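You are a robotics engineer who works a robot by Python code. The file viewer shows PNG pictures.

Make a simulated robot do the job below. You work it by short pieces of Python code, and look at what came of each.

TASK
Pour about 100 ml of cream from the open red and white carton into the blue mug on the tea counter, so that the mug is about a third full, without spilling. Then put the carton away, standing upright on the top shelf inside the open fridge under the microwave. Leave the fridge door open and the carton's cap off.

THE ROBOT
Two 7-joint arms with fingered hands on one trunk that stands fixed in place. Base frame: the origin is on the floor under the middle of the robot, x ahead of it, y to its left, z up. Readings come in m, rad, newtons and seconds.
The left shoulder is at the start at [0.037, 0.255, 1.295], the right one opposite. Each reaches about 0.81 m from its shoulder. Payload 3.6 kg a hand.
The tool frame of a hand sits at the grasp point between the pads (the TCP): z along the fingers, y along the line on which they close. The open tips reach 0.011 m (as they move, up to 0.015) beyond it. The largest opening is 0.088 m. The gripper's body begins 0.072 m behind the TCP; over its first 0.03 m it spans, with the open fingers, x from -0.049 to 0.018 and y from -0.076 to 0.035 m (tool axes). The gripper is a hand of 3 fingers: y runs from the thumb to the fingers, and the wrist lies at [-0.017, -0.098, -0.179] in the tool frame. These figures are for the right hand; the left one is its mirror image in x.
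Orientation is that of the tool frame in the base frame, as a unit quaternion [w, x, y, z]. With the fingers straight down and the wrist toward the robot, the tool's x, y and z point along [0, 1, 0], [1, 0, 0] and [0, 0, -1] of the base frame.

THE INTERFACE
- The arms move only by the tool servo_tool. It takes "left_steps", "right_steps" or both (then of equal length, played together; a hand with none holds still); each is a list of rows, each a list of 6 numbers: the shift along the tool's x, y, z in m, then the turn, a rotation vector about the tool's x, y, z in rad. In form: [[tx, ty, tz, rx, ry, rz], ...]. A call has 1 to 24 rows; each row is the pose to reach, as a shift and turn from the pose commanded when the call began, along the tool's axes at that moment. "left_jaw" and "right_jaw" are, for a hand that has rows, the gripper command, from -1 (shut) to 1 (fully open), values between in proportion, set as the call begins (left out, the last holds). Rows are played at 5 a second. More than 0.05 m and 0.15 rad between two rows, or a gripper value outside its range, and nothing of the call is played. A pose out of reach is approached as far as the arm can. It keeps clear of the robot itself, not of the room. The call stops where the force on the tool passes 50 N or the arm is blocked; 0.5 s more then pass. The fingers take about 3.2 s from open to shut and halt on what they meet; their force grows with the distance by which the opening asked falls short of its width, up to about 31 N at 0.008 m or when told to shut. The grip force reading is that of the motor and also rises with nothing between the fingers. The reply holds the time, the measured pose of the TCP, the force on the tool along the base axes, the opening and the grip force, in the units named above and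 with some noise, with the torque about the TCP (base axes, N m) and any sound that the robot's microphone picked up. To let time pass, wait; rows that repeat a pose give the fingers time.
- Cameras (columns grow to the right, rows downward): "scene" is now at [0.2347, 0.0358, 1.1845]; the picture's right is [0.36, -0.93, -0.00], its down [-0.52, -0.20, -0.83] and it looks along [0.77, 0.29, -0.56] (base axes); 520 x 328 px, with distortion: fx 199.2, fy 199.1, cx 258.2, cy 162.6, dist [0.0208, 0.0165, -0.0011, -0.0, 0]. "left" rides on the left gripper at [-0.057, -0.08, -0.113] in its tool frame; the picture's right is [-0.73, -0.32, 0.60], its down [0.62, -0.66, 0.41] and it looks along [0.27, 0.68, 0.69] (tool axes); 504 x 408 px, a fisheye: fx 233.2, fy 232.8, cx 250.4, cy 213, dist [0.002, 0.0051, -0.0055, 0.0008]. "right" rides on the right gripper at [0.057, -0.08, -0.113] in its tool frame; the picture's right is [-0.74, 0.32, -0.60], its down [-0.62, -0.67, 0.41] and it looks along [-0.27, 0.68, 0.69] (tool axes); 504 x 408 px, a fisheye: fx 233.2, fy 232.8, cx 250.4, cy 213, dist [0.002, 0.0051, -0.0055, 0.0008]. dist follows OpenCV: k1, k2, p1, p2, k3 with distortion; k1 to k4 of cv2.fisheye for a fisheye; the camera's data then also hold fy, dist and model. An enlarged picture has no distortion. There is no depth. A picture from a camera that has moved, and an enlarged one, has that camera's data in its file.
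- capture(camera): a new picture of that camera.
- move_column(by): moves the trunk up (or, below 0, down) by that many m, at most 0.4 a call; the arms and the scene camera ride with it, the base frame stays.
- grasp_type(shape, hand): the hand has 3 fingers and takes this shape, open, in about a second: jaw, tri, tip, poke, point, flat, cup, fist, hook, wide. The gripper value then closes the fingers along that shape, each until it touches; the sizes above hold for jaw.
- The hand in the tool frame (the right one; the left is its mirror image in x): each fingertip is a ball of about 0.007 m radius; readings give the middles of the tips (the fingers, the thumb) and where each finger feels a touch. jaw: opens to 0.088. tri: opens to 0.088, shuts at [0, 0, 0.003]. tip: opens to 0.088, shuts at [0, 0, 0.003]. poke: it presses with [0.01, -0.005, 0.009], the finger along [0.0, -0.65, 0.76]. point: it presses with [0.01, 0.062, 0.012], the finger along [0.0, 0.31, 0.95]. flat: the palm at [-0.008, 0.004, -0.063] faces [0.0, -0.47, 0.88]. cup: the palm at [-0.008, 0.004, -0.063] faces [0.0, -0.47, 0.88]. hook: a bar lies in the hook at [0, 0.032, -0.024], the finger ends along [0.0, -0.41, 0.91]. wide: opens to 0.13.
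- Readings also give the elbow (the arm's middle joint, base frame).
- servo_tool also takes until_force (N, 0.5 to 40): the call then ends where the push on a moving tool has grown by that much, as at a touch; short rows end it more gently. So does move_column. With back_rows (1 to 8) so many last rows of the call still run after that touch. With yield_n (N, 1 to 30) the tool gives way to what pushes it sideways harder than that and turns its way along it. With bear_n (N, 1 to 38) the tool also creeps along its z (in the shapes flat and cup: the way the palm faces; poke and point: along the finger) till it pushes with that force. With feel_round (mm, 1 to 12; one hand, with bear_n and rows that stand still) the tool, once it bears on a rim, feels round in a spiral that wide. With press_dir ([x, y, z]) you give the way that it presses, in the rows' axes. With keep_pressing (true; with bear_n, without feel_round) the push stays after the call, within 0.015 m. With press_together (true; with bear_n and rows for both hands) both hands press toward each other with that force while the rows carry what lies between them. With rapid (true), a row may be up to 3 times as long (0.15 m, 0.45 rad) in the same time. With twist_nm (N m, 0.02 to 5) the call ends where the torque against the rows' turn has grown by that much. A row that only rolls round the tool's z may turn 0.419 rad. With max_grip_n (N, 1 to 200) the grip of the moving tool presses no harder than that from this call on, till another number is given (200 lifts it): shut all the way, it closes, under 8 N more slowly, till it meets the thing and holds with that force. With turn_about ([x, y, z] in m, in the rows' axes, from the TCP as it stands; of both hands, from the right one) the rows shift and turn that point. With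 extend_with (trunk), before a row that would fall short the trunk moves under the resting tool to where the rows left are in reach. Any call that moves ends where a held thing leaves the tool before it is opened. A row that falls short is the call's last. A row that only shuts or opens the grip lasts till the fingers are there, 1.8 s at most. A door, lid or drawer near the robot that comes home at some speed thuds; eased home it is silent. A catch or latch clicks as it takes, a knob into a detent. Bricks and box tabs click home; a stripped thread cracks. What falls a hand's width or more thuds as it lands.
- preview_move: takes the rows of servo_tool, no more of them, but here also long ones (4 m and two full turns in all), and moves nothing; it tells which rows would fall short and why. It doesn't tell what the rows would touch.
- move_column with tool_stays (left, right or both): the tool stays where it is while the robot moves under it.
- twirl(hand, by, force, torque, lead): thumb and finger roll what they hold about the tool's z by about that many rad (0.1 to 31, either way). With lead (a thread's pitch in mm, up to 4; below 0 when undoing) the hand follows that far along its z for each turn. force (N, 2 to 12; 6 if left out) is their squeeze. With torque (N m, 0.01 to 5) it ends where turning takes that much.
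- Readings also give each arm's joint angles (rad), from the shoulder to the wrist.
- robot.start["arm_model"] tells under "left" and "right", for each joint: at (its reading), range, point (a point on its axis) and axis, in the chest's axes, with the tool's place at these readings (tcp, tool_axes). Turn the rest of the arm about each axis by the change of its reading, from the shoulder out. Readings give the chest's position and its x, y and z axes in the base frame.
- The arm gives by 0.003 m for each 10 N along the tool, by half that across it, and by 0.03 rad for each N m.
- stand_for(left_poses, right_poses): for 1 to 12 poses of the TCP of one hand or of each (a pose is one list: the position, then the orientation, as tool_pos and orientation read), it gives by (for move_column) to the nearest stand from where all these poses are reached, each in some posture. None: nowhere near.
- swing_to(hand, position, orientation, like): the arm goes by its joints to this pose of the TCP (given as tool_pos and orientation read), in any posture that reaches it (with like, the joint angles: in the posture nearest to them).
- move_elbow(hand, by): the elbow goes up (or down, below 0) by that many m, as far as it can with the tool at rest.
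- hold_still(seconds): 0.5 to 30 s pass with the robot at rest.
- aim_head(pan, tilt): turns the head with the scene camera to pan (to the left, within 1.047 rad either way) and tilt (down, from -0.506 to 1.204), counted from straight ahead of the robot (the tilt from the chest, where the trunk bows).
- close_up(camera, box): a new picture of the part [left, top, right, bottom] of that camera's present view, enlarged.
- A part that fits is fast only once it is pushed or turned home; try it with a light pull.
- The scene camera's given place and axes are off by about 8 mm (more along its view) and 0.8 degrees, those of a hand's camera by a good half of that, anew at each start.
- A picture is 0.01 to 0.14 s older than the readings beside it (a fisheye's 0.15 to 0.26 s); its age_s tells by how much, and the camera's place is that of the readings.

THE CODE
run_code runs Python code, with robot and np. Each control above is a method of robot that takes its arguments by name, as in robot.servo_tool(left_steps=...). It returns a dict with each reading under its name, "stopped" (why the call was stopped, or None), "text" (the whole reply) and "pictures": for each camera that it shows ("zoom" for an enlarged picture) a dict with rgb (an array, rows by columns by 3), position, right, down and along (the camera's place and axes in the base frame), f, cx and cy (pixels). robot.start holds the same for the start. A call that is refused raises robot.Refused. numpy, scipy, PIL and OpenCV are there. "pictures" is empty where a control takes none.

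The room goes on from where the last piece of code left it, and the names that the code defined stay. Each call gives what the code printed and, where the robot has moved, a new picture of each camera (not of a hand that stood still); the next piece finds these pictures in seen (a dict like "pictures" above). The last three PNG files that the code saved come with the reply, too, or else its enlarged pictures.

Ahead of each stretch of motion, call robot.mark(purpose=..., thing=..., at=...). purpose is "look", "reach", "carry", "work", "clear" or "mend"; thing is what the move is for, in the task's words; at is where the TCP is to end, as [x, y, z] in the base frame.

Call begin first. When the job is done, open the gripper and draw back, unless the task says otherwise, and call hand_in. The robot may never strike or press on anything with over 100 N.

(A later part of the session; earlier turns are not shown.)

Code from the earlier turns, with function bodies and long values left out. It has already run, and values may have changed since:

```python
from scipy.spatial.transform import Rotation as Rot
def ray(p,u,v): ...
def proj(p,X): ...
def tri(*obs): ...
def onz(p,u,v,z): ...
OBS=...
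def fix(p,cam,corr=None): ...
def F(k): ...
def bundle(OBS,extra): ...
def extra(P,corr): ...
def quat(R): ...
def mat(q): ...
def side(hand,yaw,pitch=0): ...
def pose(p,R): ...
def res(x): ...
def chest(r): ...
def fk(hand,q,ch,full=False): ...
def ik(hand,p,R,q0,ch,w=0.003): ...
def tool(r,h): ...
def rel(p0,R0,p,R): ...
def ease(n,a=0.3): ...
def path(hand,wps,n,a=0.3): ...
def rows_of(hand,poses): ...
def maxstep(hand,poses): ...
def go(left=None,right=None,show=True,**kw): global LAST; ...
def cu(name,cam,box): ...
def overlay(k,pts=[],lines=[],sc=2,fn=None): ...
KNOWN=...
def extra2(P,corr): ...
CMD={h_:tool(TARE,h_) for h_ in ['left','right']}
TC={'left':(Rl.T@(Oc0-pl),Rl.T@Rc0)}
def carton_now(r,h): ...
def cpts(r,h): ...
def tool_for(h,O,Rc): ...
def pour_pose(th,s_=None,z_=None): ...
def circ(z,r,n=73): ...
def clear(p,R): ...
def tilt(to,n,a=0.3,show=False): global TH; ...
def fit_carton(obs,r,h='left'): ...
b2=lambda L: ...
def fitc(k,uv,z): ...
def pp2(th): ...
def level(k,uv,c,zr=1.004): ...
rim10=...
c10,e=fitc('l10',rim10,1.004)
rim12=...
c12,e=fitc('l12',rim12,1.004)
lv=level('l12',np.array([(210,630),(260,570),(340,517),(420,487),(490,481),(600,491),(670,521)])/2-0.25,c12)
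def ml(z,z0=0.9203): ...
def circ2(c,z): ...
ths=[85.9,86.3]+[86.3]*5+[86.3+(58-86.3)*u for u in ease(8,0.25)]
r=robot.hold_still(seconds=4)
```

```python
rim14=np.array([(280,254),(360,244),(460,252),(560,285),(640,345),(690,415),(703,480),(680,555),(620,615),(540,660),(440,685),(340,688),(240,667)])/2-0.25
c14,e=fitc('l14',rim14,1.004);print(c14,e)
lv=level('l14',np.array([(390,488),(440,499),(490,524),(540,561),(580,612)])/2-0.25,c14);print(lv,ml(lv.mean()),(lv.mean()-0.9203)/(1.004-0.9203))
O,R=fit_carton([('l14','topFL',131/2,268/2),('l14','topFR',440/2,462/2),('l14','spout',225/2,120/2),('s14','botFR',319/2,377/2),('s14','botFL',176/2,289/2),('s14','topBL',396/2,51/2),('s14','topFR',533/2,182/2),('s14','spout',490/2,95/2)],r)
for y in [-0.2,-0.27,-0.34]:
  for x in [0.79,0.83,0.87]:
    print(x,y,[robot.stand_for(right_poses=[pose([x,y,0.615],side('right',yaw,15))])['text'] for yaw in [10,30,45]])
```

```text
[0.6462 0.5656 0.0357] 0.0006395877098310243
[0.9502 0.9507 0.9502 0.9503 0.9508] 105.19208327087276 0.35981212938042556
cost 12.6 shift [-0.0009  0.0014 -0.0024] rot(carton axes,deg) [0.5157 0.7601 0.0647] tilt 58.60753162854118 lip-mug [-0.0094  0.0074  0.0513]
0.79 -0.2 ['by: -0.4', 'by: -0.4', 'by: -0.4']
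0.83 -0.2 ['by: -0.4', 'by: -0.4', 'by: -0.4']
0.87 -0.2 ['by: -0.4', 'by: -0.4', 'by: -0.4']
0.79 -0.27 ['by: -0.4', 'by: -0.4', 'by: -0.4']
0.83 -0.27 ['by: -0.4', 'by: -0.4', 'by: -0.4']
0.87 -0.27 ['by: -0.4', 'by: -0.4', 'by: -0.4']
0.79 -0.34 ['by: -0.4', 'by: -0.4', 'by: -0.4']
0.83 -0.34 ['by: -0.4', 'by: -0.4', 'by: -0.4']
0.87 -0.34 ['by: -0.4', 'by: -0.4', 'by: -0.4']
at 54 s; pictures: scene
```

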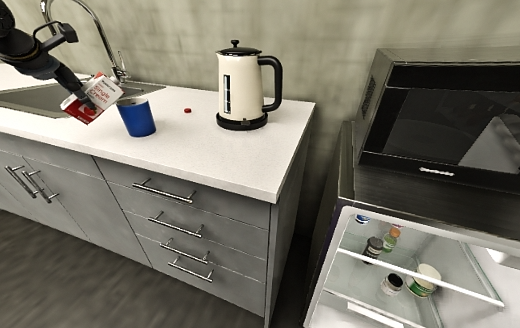

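```python
H=np.array([0.48,0.0,0.975])
RcH=Rot.from_euler('z',-90,degrees=True).as_matrix()
LH=tool_for('left',H,RcH)
RRg=side('right',90,15);RG=H+[0,-0.004,0.094];Rpre=RG+[0,-0.075,0.012]
def cpose(tcp,yaw,th):
    Rc=Rot.from_euler('ZY',[yaw,th],degrees=True).as_matrix();return np.array(tcp),Rc@TC['left'][1].T
ps1=path('left',[cpose([0.558,0.604,1.030],-29,35),cpose([0.540,0.585,1.030],-33,0)],12)
print(maxstep('left',ps1),[round(float(clear(*p)),3) for p in ps1])
save=CMD['left'];CMD['left']=ps1[-1]
ps2=path('left',[cpose([0.505,0.30,1.028],-62,0),LH],24);print(maxstep('left',ps2),min(clear(*p) for p in ps2))
CMD['left']=save;CMD['right']=tool(r,'right')
pr2=path('right',[([0.515,-0.11,1.17],side('right',90,52)),(Rpre,RRg)],24);print(maxstep('right',pr2))
pv=robot.preview_move(left_steps=rows_of('left',ps1[1::2]+ps2[1::2]+[ps2[-1]]),right_steps=rows_of('right',[CMD['right']]*6+pr2[1::2]+[(RG,RRg)]));print(pv['text'])
if 'every row' in pv['text']:
    robot.mark(purpose='work',thing='right the cream carton after pouring',at=ps1[-1][0].tolist())
    r=go(left=ps1,show=False)
    if not r['stopped']:
        robot.mark(purpose='carry',thing='the cream carton, to the right hand',at=LH[0].tolist())
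        r=go(left=ps2,right=pr2)
```

```text
(np.float64(0.005612147891668729), 0.12043027846283447) [0.015, 0.018, 0.022, 0.027, 0.03, 0.033, 0.034, 0.034, 0.033, 0.032, 0.032, 0.032]
(np.float64(0.034842899813586674), 0.061987372134083264) 0.028696657447491298
(np.float64(0.013282667738108272), 0.07797500801068084)
every row is in reach
left fingertips at the last pose, as now bent (base frame): [[0.513, -0.004, 1.029], [0.514, 0.001, 1.01], [0.447, 0.001, 1.02]]
right fingertips at the last pose, as now bent (base frame): [[0.53, 0.001, 1.079], [0.53, -0.004, 1.06], [0.428, -0.004, 1.07]]
time_s: 62.7
left_tool_pos: [0.4796, 0.0018, 1.0199]
left_orientation: [0.432, 0.561, 0.56, -0.43]
left_wrist_force: [-0.4, 0.4, -2.7]
left_wrist_torque: [0.0, 0.0, -0.02]
left_finger_gap: 0.0483
left_gripper_force: 15.4
left_shape: jaw
left_fingertips: [[-0.0098, 0.0345, 0.004], [0.0104, 0.0347, 0.0037], [-0.0007, -0.0324, 0.0015]]
left_touch: [[-0.0091, 0.0294, 0.0035], [0.01, 0.0296, 0.0045], [-0.0004, -0.0267, 0.0016]]
left_joint angles: [0.251, 0.216, -0.456, 1.763, 1.012, -0.625, 0.707]
left_elbow: [0.1249, 0.3092, 1.0003]
right_tool_pos: [0.4792, -0.0804, 1.082]
right_orientation: [-0.431, 0.561, 0.561, 0.43]
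right_wrist_force: [0.5, 0.6, 0.0]
right_wrist_torque: [0.01, 0.02, 0.01]
right_finger_gap: 0.0876
right_gripper_force: 0.0
right_shape: jaw
right_fingertips: [[0.0099, 0.0511, 0.0034], [-0.0096, 0.0507, 0.0028], [-0.0002, -0.0512, 0.0006]]
right_joint angles: [0.328, 0.534, -0.454, 1.946, 1.157, -0.625, 0.913]
right_elbow: [0.1389, -0.4025, 1.0423]
left joints allow a turn about the tool's z of: [0.175, -2.793]
right joints allow a turn about the tool's z of: [2.443, -0.175]
trunk travel left (down, up): [-0.437, 0.32]
chest position: [0.0205, -0.0005, 1.2958]
chest axes: [[0.9989, 0.0, -0.0477], [0.0, 1.0, 0.0003], [0.0477, -0.0003, 0.9989]]
head pan, tilt: [0.363, 0.592]
at 63 s; pictures: scene, right, left
```

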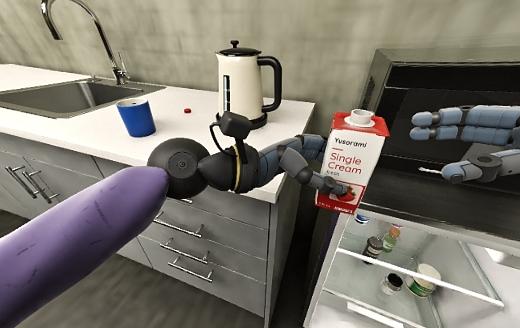

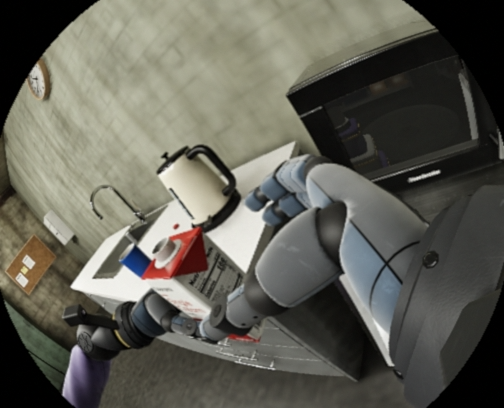

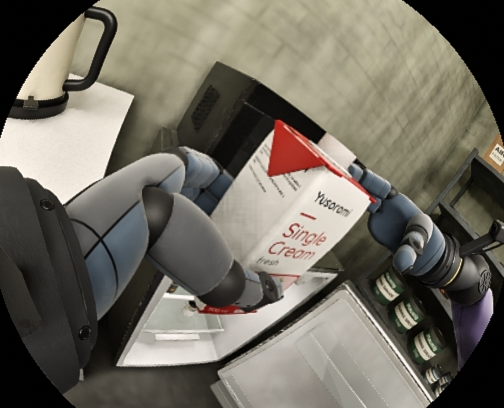

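```python
cu('s15','scene',[280,90,500,230]);cu('r15','right',[130,205,285,355]);cu('s15m','scene',[70,85,200,170])
pr,Rr=tool(r,'right');tipsR=[pr+Rr@np.array(t) for t in r['right_fingertips']]
goal=[RG+RRg@np.array(t) for t in [[0.01,0.026,0.004],[-0.01,0.026,0.004],[0,-0.026,0.003]]]
overlay('s15',cpts(r,'left')+tipsR+goal[2:]);overlay('r15',cpts(r,'left')+tipsR+goal[2:]);overlay('s15m')
```

```text
at 63 s; pictures: s15.png, r15.png, s15m.png
```

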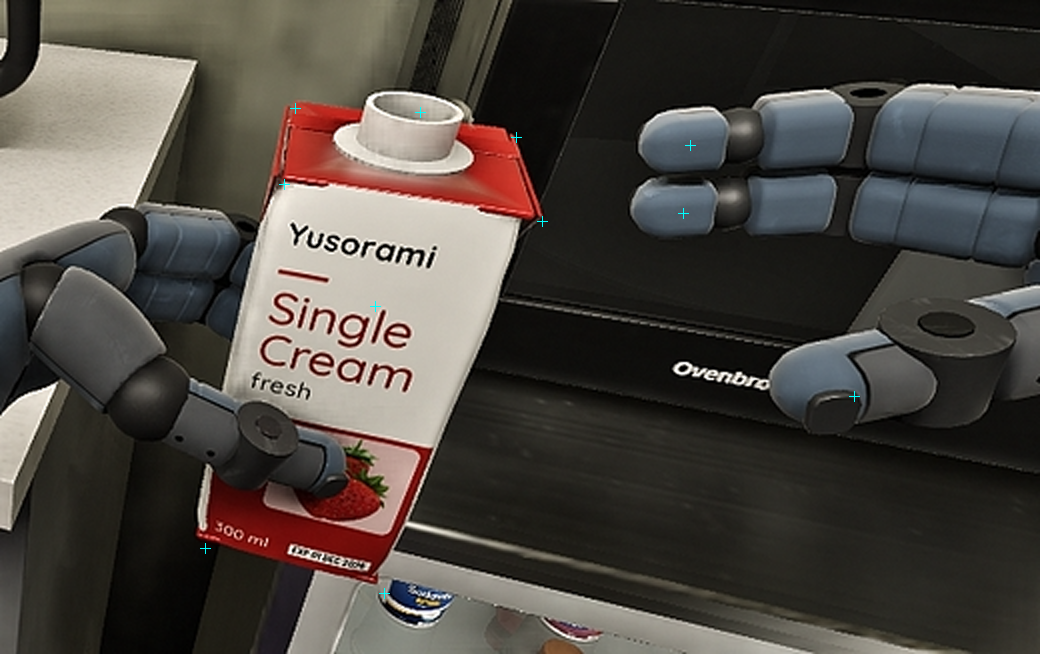

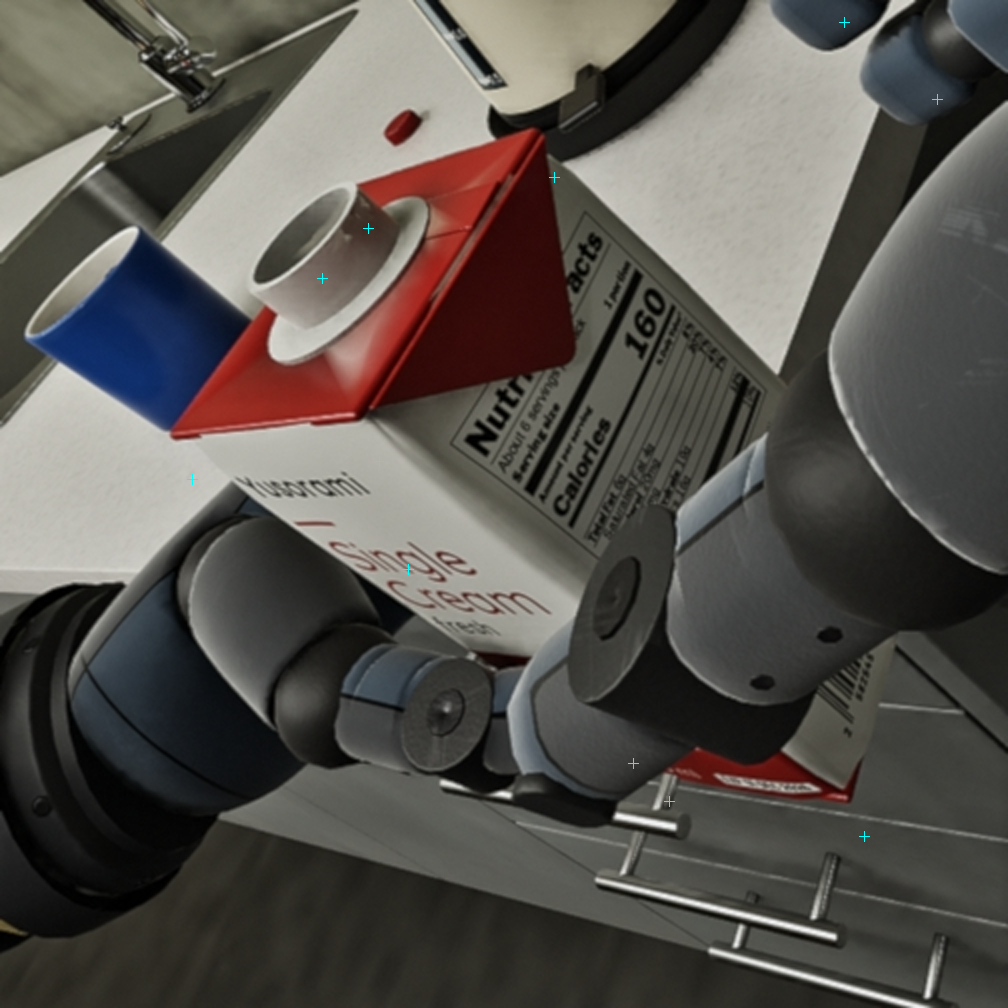

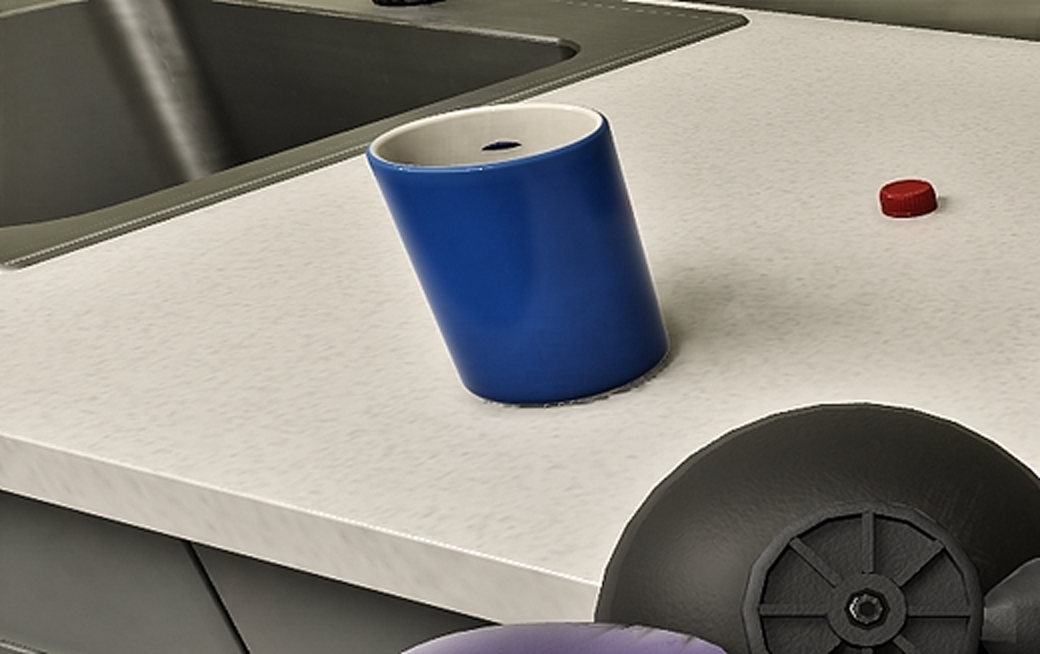

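```python
h2=lambda k,u,v:(k,u/2-0.25,v/2-0.25)
OBS['cap'].append(h2('r15',399,124));OBS['h1R'].append(h2('r15',683,826));OBS['h2R'].append(h2('r15',838,936))
OBS['HtopFL']=[h2('s15',276,182),h2('r15',172,434)];OBS['HtopFR']=[h2('s15',536,216),h2('r15',361,416)];OBS['HtopBR']=[h2('s15',507,129),h2('r15',538,131)]
OBS['Hspout']=[h2('s15',415,107),h2('r15',304,236)];OBS['HbotFR']=[h2('s15',377,582),h2('r15',850,800)]
OBS['cBR'].append(h2('s15',197,60))
KNOWN+= [('r15',917/2,72/2,tipsR[1]),('s15',676/2,140/2,tipsR[0]),('s15',667/2,208/2,tipsR[1])]
P=bundle(OBS,extra2)
O,R=fit_carton([(k,n[1:],u,v) for n in OBS if n[0]=='H' for k,u,v in OBS[n]],r)
print(O,R,O+R@[0,0,0.094],carton_now(r,'left')[0])
```

```text
cost 580.6142834949243
{'scene': array([ 0.0045, -0.0048, -0.0003, -0.0076,  0.0079, -0.0095]), 'left': array([ 0.0005,  0.0059, -0.0062,  0.0008,  0.0026,  0.002 ]), 'right': array([ 0.0044,  0.001 , -0.0016,  0.0046, -0.0113,  0.0133])}
spout [0.5575 0.1935 1.0434] [0.0002 0.0005 0.0003 0.0004]
topFL [0.5267 0.2154 1.0314] [0.0002 0.0004 0.0004 0.0001]
topFR [0.5367 0.1628 1.0319] [0.0004 0.0004 0.001  0.0005]
topBR [0.5866 0.1714 1.0317] [0.0007 0.0005 0.0007]
topBL [0.5772 0.2251 1.0317] [0.0008 0.0009 0.0005 0.0007]
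botFL [0.528  0.2128 0.9102] [0.0001 0.0001]
botFR [0.5364 0.1634 0.9118] [0.001  0.001  0.0002]
cFR [0.5281 0.1001 0.9103] [0.0005 0.0005 0.0008 0.0007]
cBR [1.1441 0.1049 0.9106] [0.0006 0.0013 0.0012 0.0001]
cap [0.8435 0.5503 0.9189] [0.0053 0.0023 0.0025 0.0041 0.009 ]
knob [0.8453 0.3334 1.148 ] [0.0011 0.0006 0.001  0.0008]
gaugeTL [0.7848 0.3447 1.069 ] [0.0006 0.0003 0.0001 0.0003]
frTL [ 0.6334 -0.0257  0.8507] [0.0004 0.0017 0.0016 0.0009]
frBL [ 0.6202 -0.0319  0.1278] [0.0016 0.0016]
h1L [0.5263 0.5216 0.8032] [0.001 0.001]
h1R [0.5263 0.3207 0.8027] [0.0455 0.0056 0.048 ]
h2L [0.5265 0.5212 0.6547] [0.0016 0.0016]
h2R [0.5266 0.3202 0.6542] [0.0364 0.0043 0.0367]
h3L [0.5265 0.5208 0.5111] [0.001 0.001]
h3R [0.5267 0.3203 0.5113] [0.0002 0.0002]
h4L [0.5264 0.5209 0.3851] [0.0008 0.0008]
h4R [0.527  0.32   0.3852] [0.0003 0.0003]
shR [ 0.7416 -0.5247  0.5188] [0.0034 0.0034 0.0002]
HtopFL [0.457  0.0261 1.0968] [0.001 0.001]
HtopFR [ 0.4568 -0.0284  1.0969] [0.0002 0.0002]
HtopBR [ 0.5085 -0.028   1.0977] [0.0001 0.0001]
Hspout [ 0.4827 -0.0017  1.109 ] [0. 0.]
HbotFR [ 0.4575 -0.0267  0.9789] [0.0007 0.0007]
cost 3.3 shift [0.0028 0.0002 0.0019] rot(carton axes,deg) [0.1684 0.1982 0.2599] tilt 0.49622264409773403 lip-mug [-0.162  -0.573   0.1036]
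[ 0.4831 -0.0006  0.9768] [[ 0.0049  1.     -0.0067]
 [-1.      0.0049 -0.0055]
 [-0.0054  0.0067  1.    ]] [ 0.4825 -0.0011  1.0708] [ 0.4801 -0.0009  0.9749]
at 63 s; pictures: none, as the robot has not moved
```

```python
a_=OBS['h1R'].pop();b_=OBS['h2R'].pop();OBS['h2R'].append(a_);OBS['h3R'].append(b_)
P=bundle(OBS,extra2)
O,R=fit_carton([(k,n[1:],u,v) for n in OBS if n[0]=='H' for k,u,v in OBS[n]],r)
print(O,R,O+R@[0,0,0.094],carton_now(r,'left')[0])
print([proj(F('r15'),t)*2 for t in tipsR],[proj(F('s15'),t)*2 for t in tipsR])
```

```text
cost 63.79711067182552
{'scene': array([ 0.0029, -0.0031, -0.0028, -0.0039,  0.0105, -0.0042]), 'left': array([ 0.0014,  0.0061, -0.0075,  0.0015,  0.0014,  0.0031]), 'right': array([ 0.0047, -0.0007, -0.0084, -0.0022, -0.0018,  0.0114])}
spout [0.5563 0.1935 1.0442] [0.0003 0.0003 0.0001 0.0001]
topFL [0.5254 0.2155 1.0322] [0.0002 0.0005 0.0003 0.0002]
topFR [0.5354 0.1629 1.0326] [0.0003 0.0002 0.0008 0.0005]
topBR [0.5855 0.1712 1.0326] [0.0007 0.0006 0.0006]
topBL [0.5762 0.2249 1.0325] [0.0009 0.0009 0.0004 0.0005]
botFL [0.5269 0.2131 0.9109] [0.0001 0.0001]
botFR [0.5353 0.1634 0.9123] [0.0004 0.0003 0.0001]
cFR [0.5268 0.1    0.9106] [0.0009 0.0014 0.0009 0.0002]
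cBR [1.1473 0.1017 0.911 ] [0.0009 0.0014 0.002  0.001 ]
cap [0.8459 0.5515 0.9188] [0.0012 0.0026 0.0013 0.0023 0.003 ]
knob [0.8456 0.3329 1.1494] [0.0007 0.0016 0.0009 0.0005]
gaugeTL [0.785  0.3443 1.0701] [0.0006 0.0006 0.0007 0.0006]
frTL [ 0.6329 -0.0273  0.8497] [0.0007 0.0011 0.0002 0.0007]
frBL [ 0.6242 -0.0417  0.0944] [0.0015 0.0015]
h1L [0.5244 0.5196 0.809 ] [0.0007 0.0007]
h1R [0.5247 0.321  0.8091] [0.0003 0.0003]
h2L [0.5246 0.5191 0.663 ] [0.0013 0.0013]
h2R [0.5252 0.3207 0.6631] [0.0005 0.001  0.0015]
h3L [0.5248 0.5189 0.5192] [0.0007 0.0007]
h3R [0.525  0.3206 0.5193] [0.0012 0.0002 0.0014]
h4L [0.5247 0.5191 0.3938] [0.0005 0.0005]
h4R [0.5253 0.3203 0.3937] [0.0005 0.0005]
shR [ 0.7421 -0.5287  0.5141] [0.0025 0.0035 0.0017]
HtopFL [0.4551 0.0257 1.0967] [0.001 0.001]
HtopFR [ 0.4551 -0.0292  1.0968] [0. 0.]
HtopBR [ 0.5081 -0.0293  1.0974] [0.0001 0.0001]
Hspout [ 0.4815 -0.0024  1.1091] [0.0002 0.0002]
HbotFR [ 0.4558 -0.028   0.9757] [0.0007 0.0007]
cost 6.5 shift [ 0.0008 -0.0011  0.0014] rot(carton axes,deg) [-0.2482 -0.1362  0.0334] tilt 0.03807924902854464 lip-mug [-0.1634 -0.5739  0.1032]
[ 0.4808 -0.0022  0.9763] [[ 0.0009  1.      0.0006]
 [-1.      0.0009  0.0004]
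 [ 0.0004 -0.0006  1.    ]] [ 0.4808 -0.0021  1.0703] [ 0.4801 -0.0009  0.9749]
[array([[815.1045,  -1.4397]]), array([[906.8011,  74.6517]]), array([[597.0142, 704.3426]])] [array([[671.9616, 146.4546]]), array([[665.4301, 212.3576]]), array([[824.8741, 389.9365]])]
at 63 s; pictures: none, as the robot has not moved
```

```python
OH,RH=O.copy(),R.copy()
CMD['right']=tool(r,'right')
RG=np.array([0.480,-0.006,1.069])
ps=path('right',[(RG,RRg)],7)
robot.mark(purpose='reach',thing='the cream carton',at=RG.tolist())
r=go(right=ps,right_jaw=0.75,show=False);print(r['right_tool_pos'],r['right_wrist_force'],r['left_wrist_force'],r['stopped'])
if not r['stopped'] and np.linalg.norm(np.array(r['right_tool_pos'])-RG)<0.004:
    r=go(right=[ps[-1]]*4,right_jaw=-1,max_grip_n=15)
    cu('s16','scene',[280,90,500,230])
```

```text
[0.4791, -0.0049, 1.0703] [-0.3, 0.1, 0.1] [-0.7, -0.1, -2.4] None
time_s: 66.5
left_tool_pos: [0.4796, 0.002, 1.02]
left_orientation: [0.432, 0.561, 0.56, -0.43]
left_wrist_force: [-0.4, 0.5, -1.3]
left_mean force: [-0.5, 0.06, -1.9]
left_wrist_torque: [-0.01, -0.01, 0.0]
left_finger_gap: 0.0483
left_gripper_force: 15.1
left_shape: jaw
left_fingertips: [[-0.0098, 0.0345, 0.004], [0.0104, 0.0347, 0.0037], [-0.0007, -0.0324, 0.0015]]
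left_touch: [[-0.0088, 0.0291, 0.0039], [0.0099, 0.029, 0.004], [0.0002, -0.0275, 0.0028]]
left_joint angles: [0.253, 0.216, -0.456, 1.763, 1.014, -0.625, 0.705]
left_elbow: [0.1249, 0.3092, 1.0003]
right_tool_pos: [0.479, -0.005, 1.0702]
right_orientation: [-0.431, 0.561, 0.561, 0.43]
right_wrist_force: [1.3, 1.5, -0.6]
right_mean force: [0.44, 0.05, 0.0]
right_wrist_torque: [0.0, -0.02, 0.02]
right_finger_gap: 0.049
right_gripper_force: 14.7
right_shape: jaw
right_fingertips: [[0.0102, 0.0349, 0.0026], [-0.0098, 0.0337, 0.0031], [0.0, -0.0304, 0.0031]]
right_touch: [[0.0084, 0.03, 0.0027], [-0.0103, 0.0311, 0.0034], [-0.0003, -0.0255, 0.0026]]
right_joint angles: [0.347, 0.326, -0.539, 1.892, 0.888, -0.646, 1.011]
right_elbow: [0.1518, -0.3396, 1.0169]
right joints allow a turn about the tool's z of: [2.443, -0.175]
trunk travel left (down, up): [-0.437, 0.32]
chest position: [0.0206, -0.0002, 1.2958]
chest axes: [[0.9989, 0.0, -0.0477], [0.0, 1.0, 0.0001], [0.0477, -0.0001, 0.9989]]
head pan, tilt: [0.363, 0.592]
at 67 s; pictures: scene, right, 169_zoom.png
```

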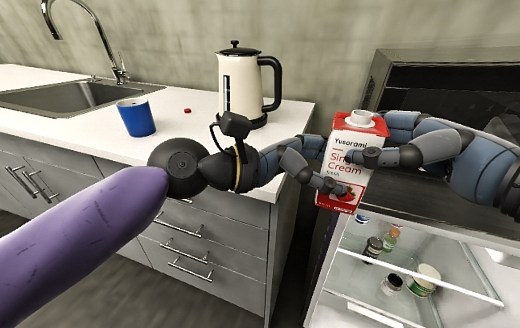

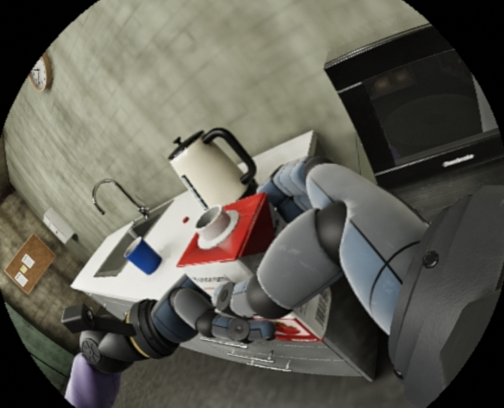

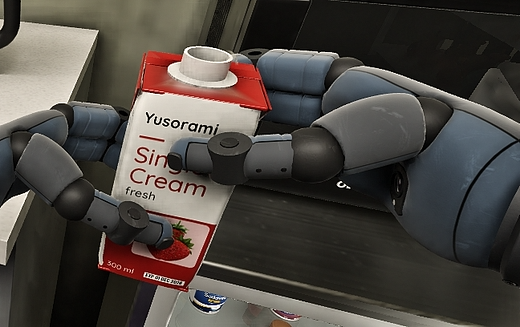

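```python
pr,Rr=tool(r,'right');TC['right']=(Rr.T@(OH-pr),Rr.T@RH)
wr=np.array([-0.017,-0.098,-0.179])
def sf(w,el):
    R=side('right',37,0);R=Rot.from_euler('y',el,degrees=True).as_matrix()@R
    return robot.stand_for(right_poses=[pose(np.array(w)-R@wr,R)]).get('by')
for z in [0.35,0.45,0.6,0.75,0.9,1.05]:
    lo,hi=0.3,1.1
    if sf([lo+0.15,-0.255,z],20) is None: print(z,'none');continue
    lo+=0.15
    for i in range(6):
        m=(lo+hi)/2;b=sf([m,-0.255,z],20)
        if b is None: hi=m
        else: lo=m;bb=b
    print(z,lo,bb)
```

```text
0.35 none
0.45 0.5515625 -0.4
0.6 0.6734375000000001 -0.4
0.75 0.734375 -0.4
0.9 0.74453125 -0.4
1.05 0.72421875 -0.4
at 67 s; pictures: scene
```

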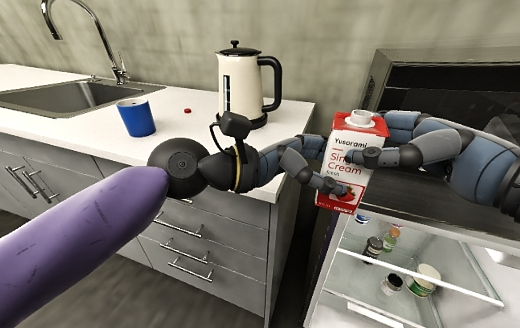

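```python
park=(np.array([0.345,0.24,0.92]),side('left',-75,30))
CMD['left']=tool(r,'left')
robot.mark(purpose='clear',thing='the cream carton',at=park[0].tolist())
r=go(left=[CMD['left']],left_jaw=1,show=False)
print(r['left_finger_gap'],r['right_finger_gap'],r.get('right_touch'),r['right_wrist_force'],r['stopped'])
if r['left_finger_gap']>0.07 and r['right_finger_gap']>0.045:
    n=20
    pl_=path('left',[(CMD['left'][0]+[-0.003,0.07,0.0],CMD['left'][1]),park],16);pl_+=[pl_[-1]]*(n-16)
    RP=(np.array([0.55,-0.26,1.06]),side('right',35,15))
    pr_=[CMD['right']]*5+path('right',[RP],n-5)
    print(maxstep('left',pl_),maxstep('right',pr_),pl_[5][0])
    pv=robot.preview_move(left_steps=rows_of('left',pl_),right_steps=rows_of('right',pr_));print(pv['text'])
    if 'every row' in pv['text']:
        robot.mark(purpose='carry',thing='the cream carton, to the fridge',at=RP[0].tolist())
        r=go(left=pl_,right=pr_,show=False)
        robot.mark(purpose='look',thing='the top shelf of the fridge',at=RP[0].tolist())
        r=robot.aim_head(pan=-0.5,tilt=0.45);print(r['text'])
```

```text
0.0824 0.049 [[0.0089, 0.0303, 0.0035], [-0.0105, 0.0296, 0.003], [-0.0007, -0.0249, 0.0022]] [0.1, -0.4, 0.5] None
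(np.float64(0.029291329007011247), 0.05380163499014694) (np.float64(0.024974795050443064), 0.0909408399723365) [0.4701 0.0973 1.0157]
every row is in reach
left fingertips at the last pose, as now bent (base frame): [[0.398, 0.245, 0.926], [0.395, 0.255, 0.909], [0.295, 0.226, 0.919]]
right fingertips at the last pose, as now bent (base frame): [[0.574, -0.285, 1.069], [0.57, -0.288, 1.05], [0.534, -0.233, 1.06]]
time_s: 74.5
left_tool_pos: [0.3443, 0.24, 0.9176]
left_orientation: [0.397, 0.526, 0.687, -0.305]
left_wrist_force: [0.1, -0.1, 0.7]
left_wrist_torque: [0.0, 0.03, 0.01]
left_finger_gap: 0.0824
left_gripper_force: 0.1
left_shape: jaw
left_fingertips: [[-0.0098, 0.0527, 0.0037], [0.0099, 0.0519, 0.0038], [-0.0005, -0.0518, 0.0013]]
left_joint angles: [-0.492, 0.672, -0.047, 2.042, 1.337, -0.346, 0.367]
left_elbow: [-0.0631, 0.4482, 1.07]
right_tool_pos: [0.5507, -0.2586, 1.0591]
right_orientation: [-0.184, 0.757, 0.24, 0.58]
right_wrist_force: [0.5, -0.3, 0.4]
right_wrist_torque: [-0.04, 0.03, -0.01]
right_finger_gap: 0.0484
right_gripper_force: 14.8
right_shape: jaw
right_fingertips: [[0.0102, 0.0349, 0.0026], [-0.0098, 0.0337, 0.0031], [0.0, -0.0304, 0.0031]]
right_touch: [[0.0097, 0.0299, 0.0037], [-0.0107, 0.0304, 0.0031], [0.0001, -0.0241, 0.0019]]
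right_joint angles: [0.086, 0.223, -0.075, 2.011, -0.099, -0.695, 1.733]
right_elbow: [0.0822, -0.3192, 0.9932]
trunk travel left (down, up): [-0.437, 0.32]
chest position: [0.0197, 0.0003, 1.2947]
chest axes: [[0.9989, 0.0, -0.0471], [0.0, 1.0, -0.0003], [0.0471, 0.0003, 0.9989]]
head pan, tilt: [-0.497, 0.45]
at 74 s; pictures: scene, right, left
```

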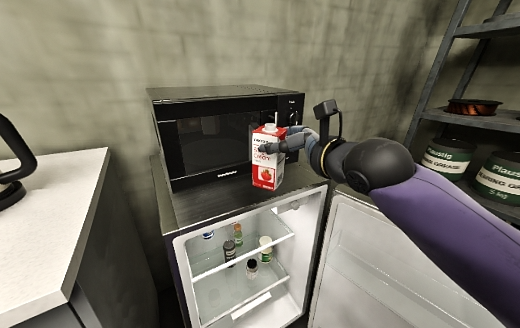

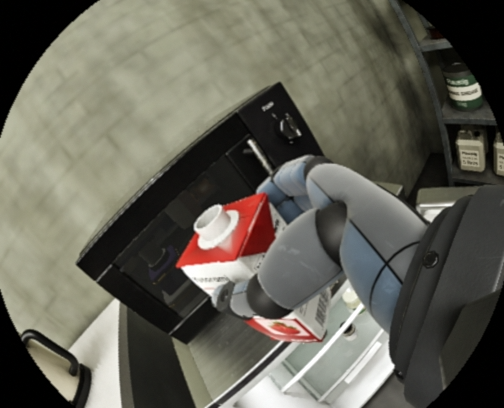

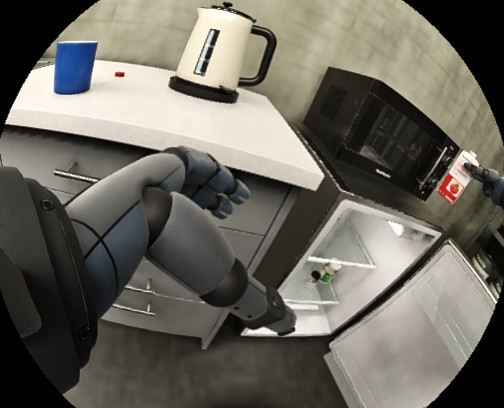

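```python
cu('s17','scene',[160,175,345,328]);cu('l17','left',[280,185,465,345]);cu('s17c','scene',[225,110,315,200])
overlay('s17',[P['frTL'],P['shR']]);overlay('l17',[P['frTL'],P['shR']]);overlay('s17c',cpts(r,'right'))
```

```text
at 74 s; pictures: s17.png, l17.png, s17c.png
```

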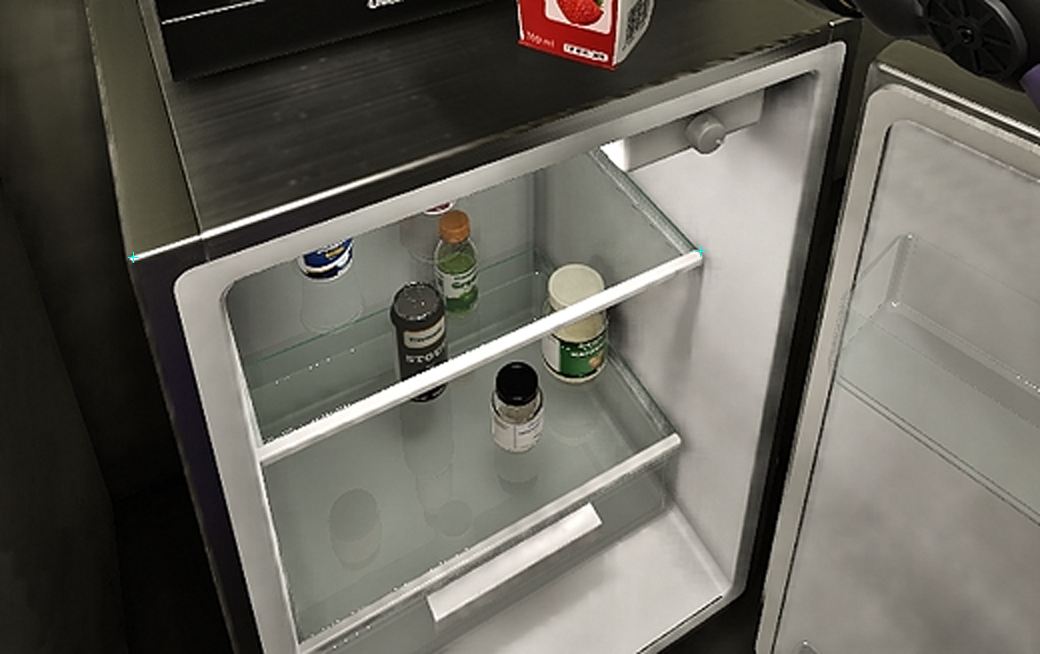

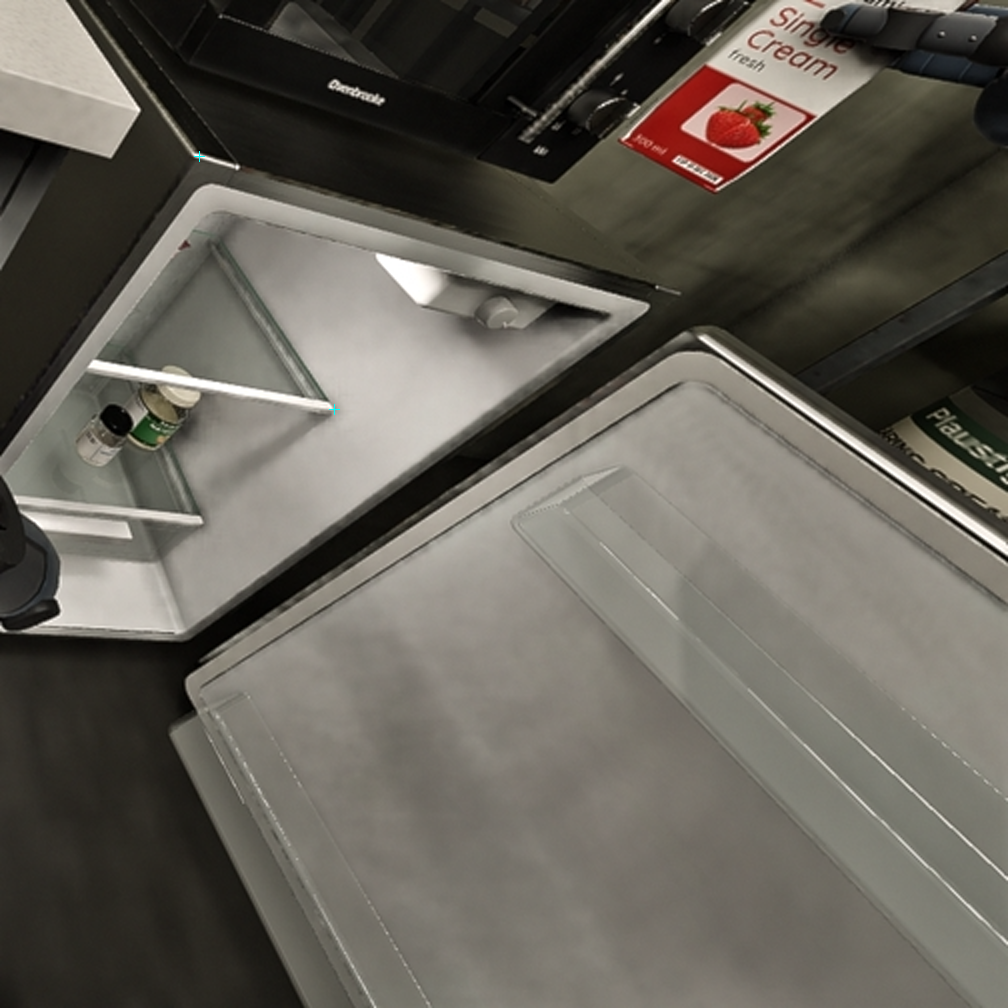

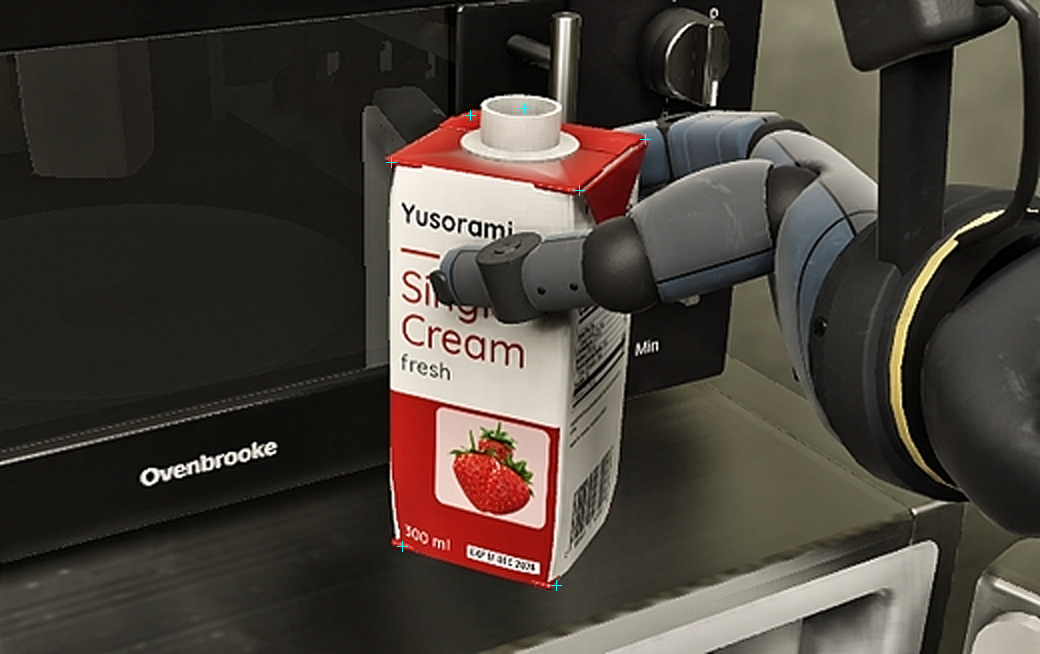

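```python
def t2(*o): return tri(*[(F(k),u/2-0.25,v/2-0.25) for k,u,v in o])
for n,o in {'shR':[('s17',700,256),('l17',334,409)],'sh2R':[('s17',679,438),('l17',201,520)],'openTL':[('s17',222,285),('l17',207,210)],'openTR':[('s17',818,70),('l17',612,315)],
 'knob':[('s17',706,136),('l17',492,314)],'doorTL':[('s17',876,88),('l17',688,350)],'rack':[('s17',910,236),('l17',622,469)],'jar':[('s17',517,378),('l17',117,413)],'frTR':[('s17',862,19),('l17',681,293)]}.items(): print(n,*t2(*o))
for k,u,v in [('s17',263,454),('s17',500,347),('l17',93,366),('l17',220,389),('s17',327,266),('s17',437,203)]:
    print(k,onz(F(k),u/2,v/2,0.515))
o,d=ray(F('s17'),263/2,454/2);o2,d2=ray(F('l17'),93/2,366/2);_,d3=ray(F('l17'),334/2,409/2);nn=np.cross(d2,d3)
for u,v in [(263,454),(500,347)]:
    o,d=ray(F('s17'),u/2,v/2);print(o+d*((o2-o)@nn)/(d@nn))
```

```text
shR [ 0.737  -0.5229  0.5167] [0.0015 0.0015]
sh2R [ 0.7427 -0.5276  0.2161] [0.003 0.003]
openTL [ 0.6365 -0.0667  0.8064] [0.0009 0.0009]
openTR [ 0.6349 -0.5289  0.8093] [0.0028 0.0028]
knob [ 0.6501 -0.432   0.7686] [0.0026 0.0026]
doorTL [ 0.5774 -0.5275  0.8275] [0.0021 0.0021]
rack [ 0.5321 -0.5412  0.7147] [0.0032 0.0032]
jar [ 0.8513 -0.3638  0.3018] [0.0047 0.0047]
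frTR [ 0.6312 -0.5633  0.8505] [0.0042 0.0042]
s17 [ 0.7362 -0.0753  0.515 ]
s17 [ 0.7355 -0.2911  0.515 ]
l17 [ 0.7379 -0.1637  0.515 ]
l17 [ 0.7384 -0.344   0.515 ]
s17 [ 0.9073 -0.1786  0.515 ]
s17 [ 0.9387 -0.3131  0.515 ]
[ 0.7322 -0.0751  0.5204]
[ 0.7258 -0.2865  0.5283]
at 74 s; pictures: none, as the robot has not moved
```

```python
robot.mark(purpose='carry',thing='the cream carton, to the top shelf of the fridge',at=[0.802,-0.262,0.611])
r=robot.move_column(by=-0.15)
print(r['stopped'],r['right_tool_pos'],r['right_orientation'],r['left_tool_pos'],r['chest position'],r['chest axes'],r['right_elbow'])
if not r['stopped'] and abs(r['right_tool_pos'][0]-0.5507)<0.006:
    r=robot.move_column(by=-0.25)
print(r['text'])
```

```text
None [0.5486, -0.2575, 0.9109] [-0.184, 0.757, 0.24, 0.58] [0.3446, 0.2406, 0.7695] [0.0573, 0.0009, 1.1453] [[0.9898, -0.0001, -0.1421], [0.0, 1.0, -0.0004], [0.1421, 0.0004, 0.9898]] [0.078, -0.3209, 0.8369]
time_s: 80.6
left_tool_pos: [0.3442, 0.2404, 0.5206]
left_orientation: [0.398, 0.526, 0.687, -0.304]
left_wrist_force: [-0.6, 0.5, 1.4]
left_wrist_torque: [0.0, 0.0, -0.02]
left_finger_gap: 0.0824
left_gripper_force: 0.1
left_shape: jaw
left_fingertips: [[-0.0098, 0.0527, 0.0037], [0.0099, 0.0519, 0.0038], [-0.0005, -0.0518, 0.0013]]
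left_joint angles: [-0.675, 1.005, -0.103, 2.234, 0.995, 0.271, 0.681]
left_elbow: [0.0425, 0.5163, 0.7841]
right_tool_pos: [0.5511, -0.2581, 0.6608]
right_orientation: [-0.185, 0.756, 0.239, 0.582]
right_wrist_force: [-0.5, -0.1, 0.5]
right_wrist_torque: [-0.04, 0.01, 0.01]
right_finger_gap: 0.0484
right_gripper_force: 14.6
right_shape: jaw
right_fingertips: [[0.0102, 0.0349, 0.0026], [-0.0098, 0.0337, 0.0031], [0.001, -0.0315, 0.0021]]
right_touch: [[0.0085, 0.03, 0.0031], [-0.0098, 0.0302, 0.0031], [-0.0003, -0.0242, 0.0019]]
right_joint angles: [-0.016, 0.211, 0.017, 2.459, -0.133, -0.658, 1.737]
right_elbow: [0.0725, -0.3195, 0.6038]
trunk travel left (down, up): [-0.037, 0.72]
chest position: [0.1669, 0.0005, 0.8943]
chest axes: [[0.9047, -0.0002, -0.4262], [0.0, 1.0, -0.0004], [0.4262, 0.0004, 0.9047]]
head pan, tilt: [-0.497, 0.45]
at 81 s; pictures: scene, right, left
```

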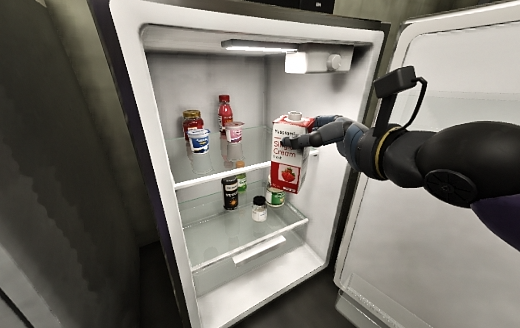

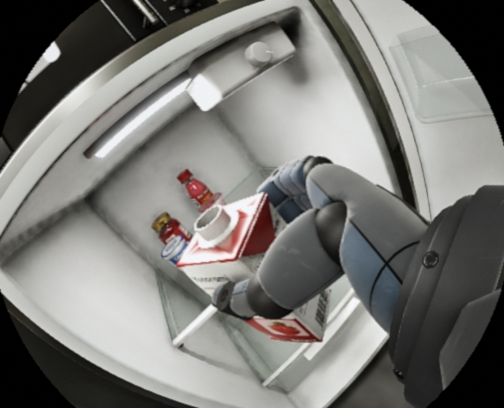

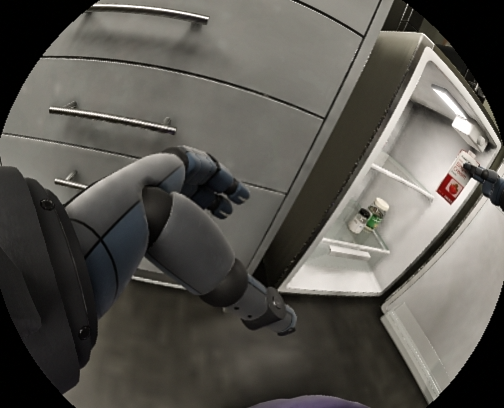

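```python
cu('s18','scene',[150,30,360,200]);cu('r18','right',[80,40,280,360]);cu('l18','left',[360,70,490,215])
T=np.array([0.803,-0.26,0.516]);a=np.radians(35)
sq=[T+0.0265*(i*np.array([np.cos(a),np.sin(a),0])+j*np.array([-np.sin(a),np.cos(a),0])) for i,j in [(1,1),(1,-1),(-1,-1),(-1,1),(1,1)]]
edge=[[0.737,y,0.517] for y in np.linspace(-0.07,-0.523,10)]
for k in ['s18','r18','l18']: overlay(k,cpts(r,'right'),[sq,edge])
```

```text
at 81 s; pictures: s18.png, r18.png, l18.png
```

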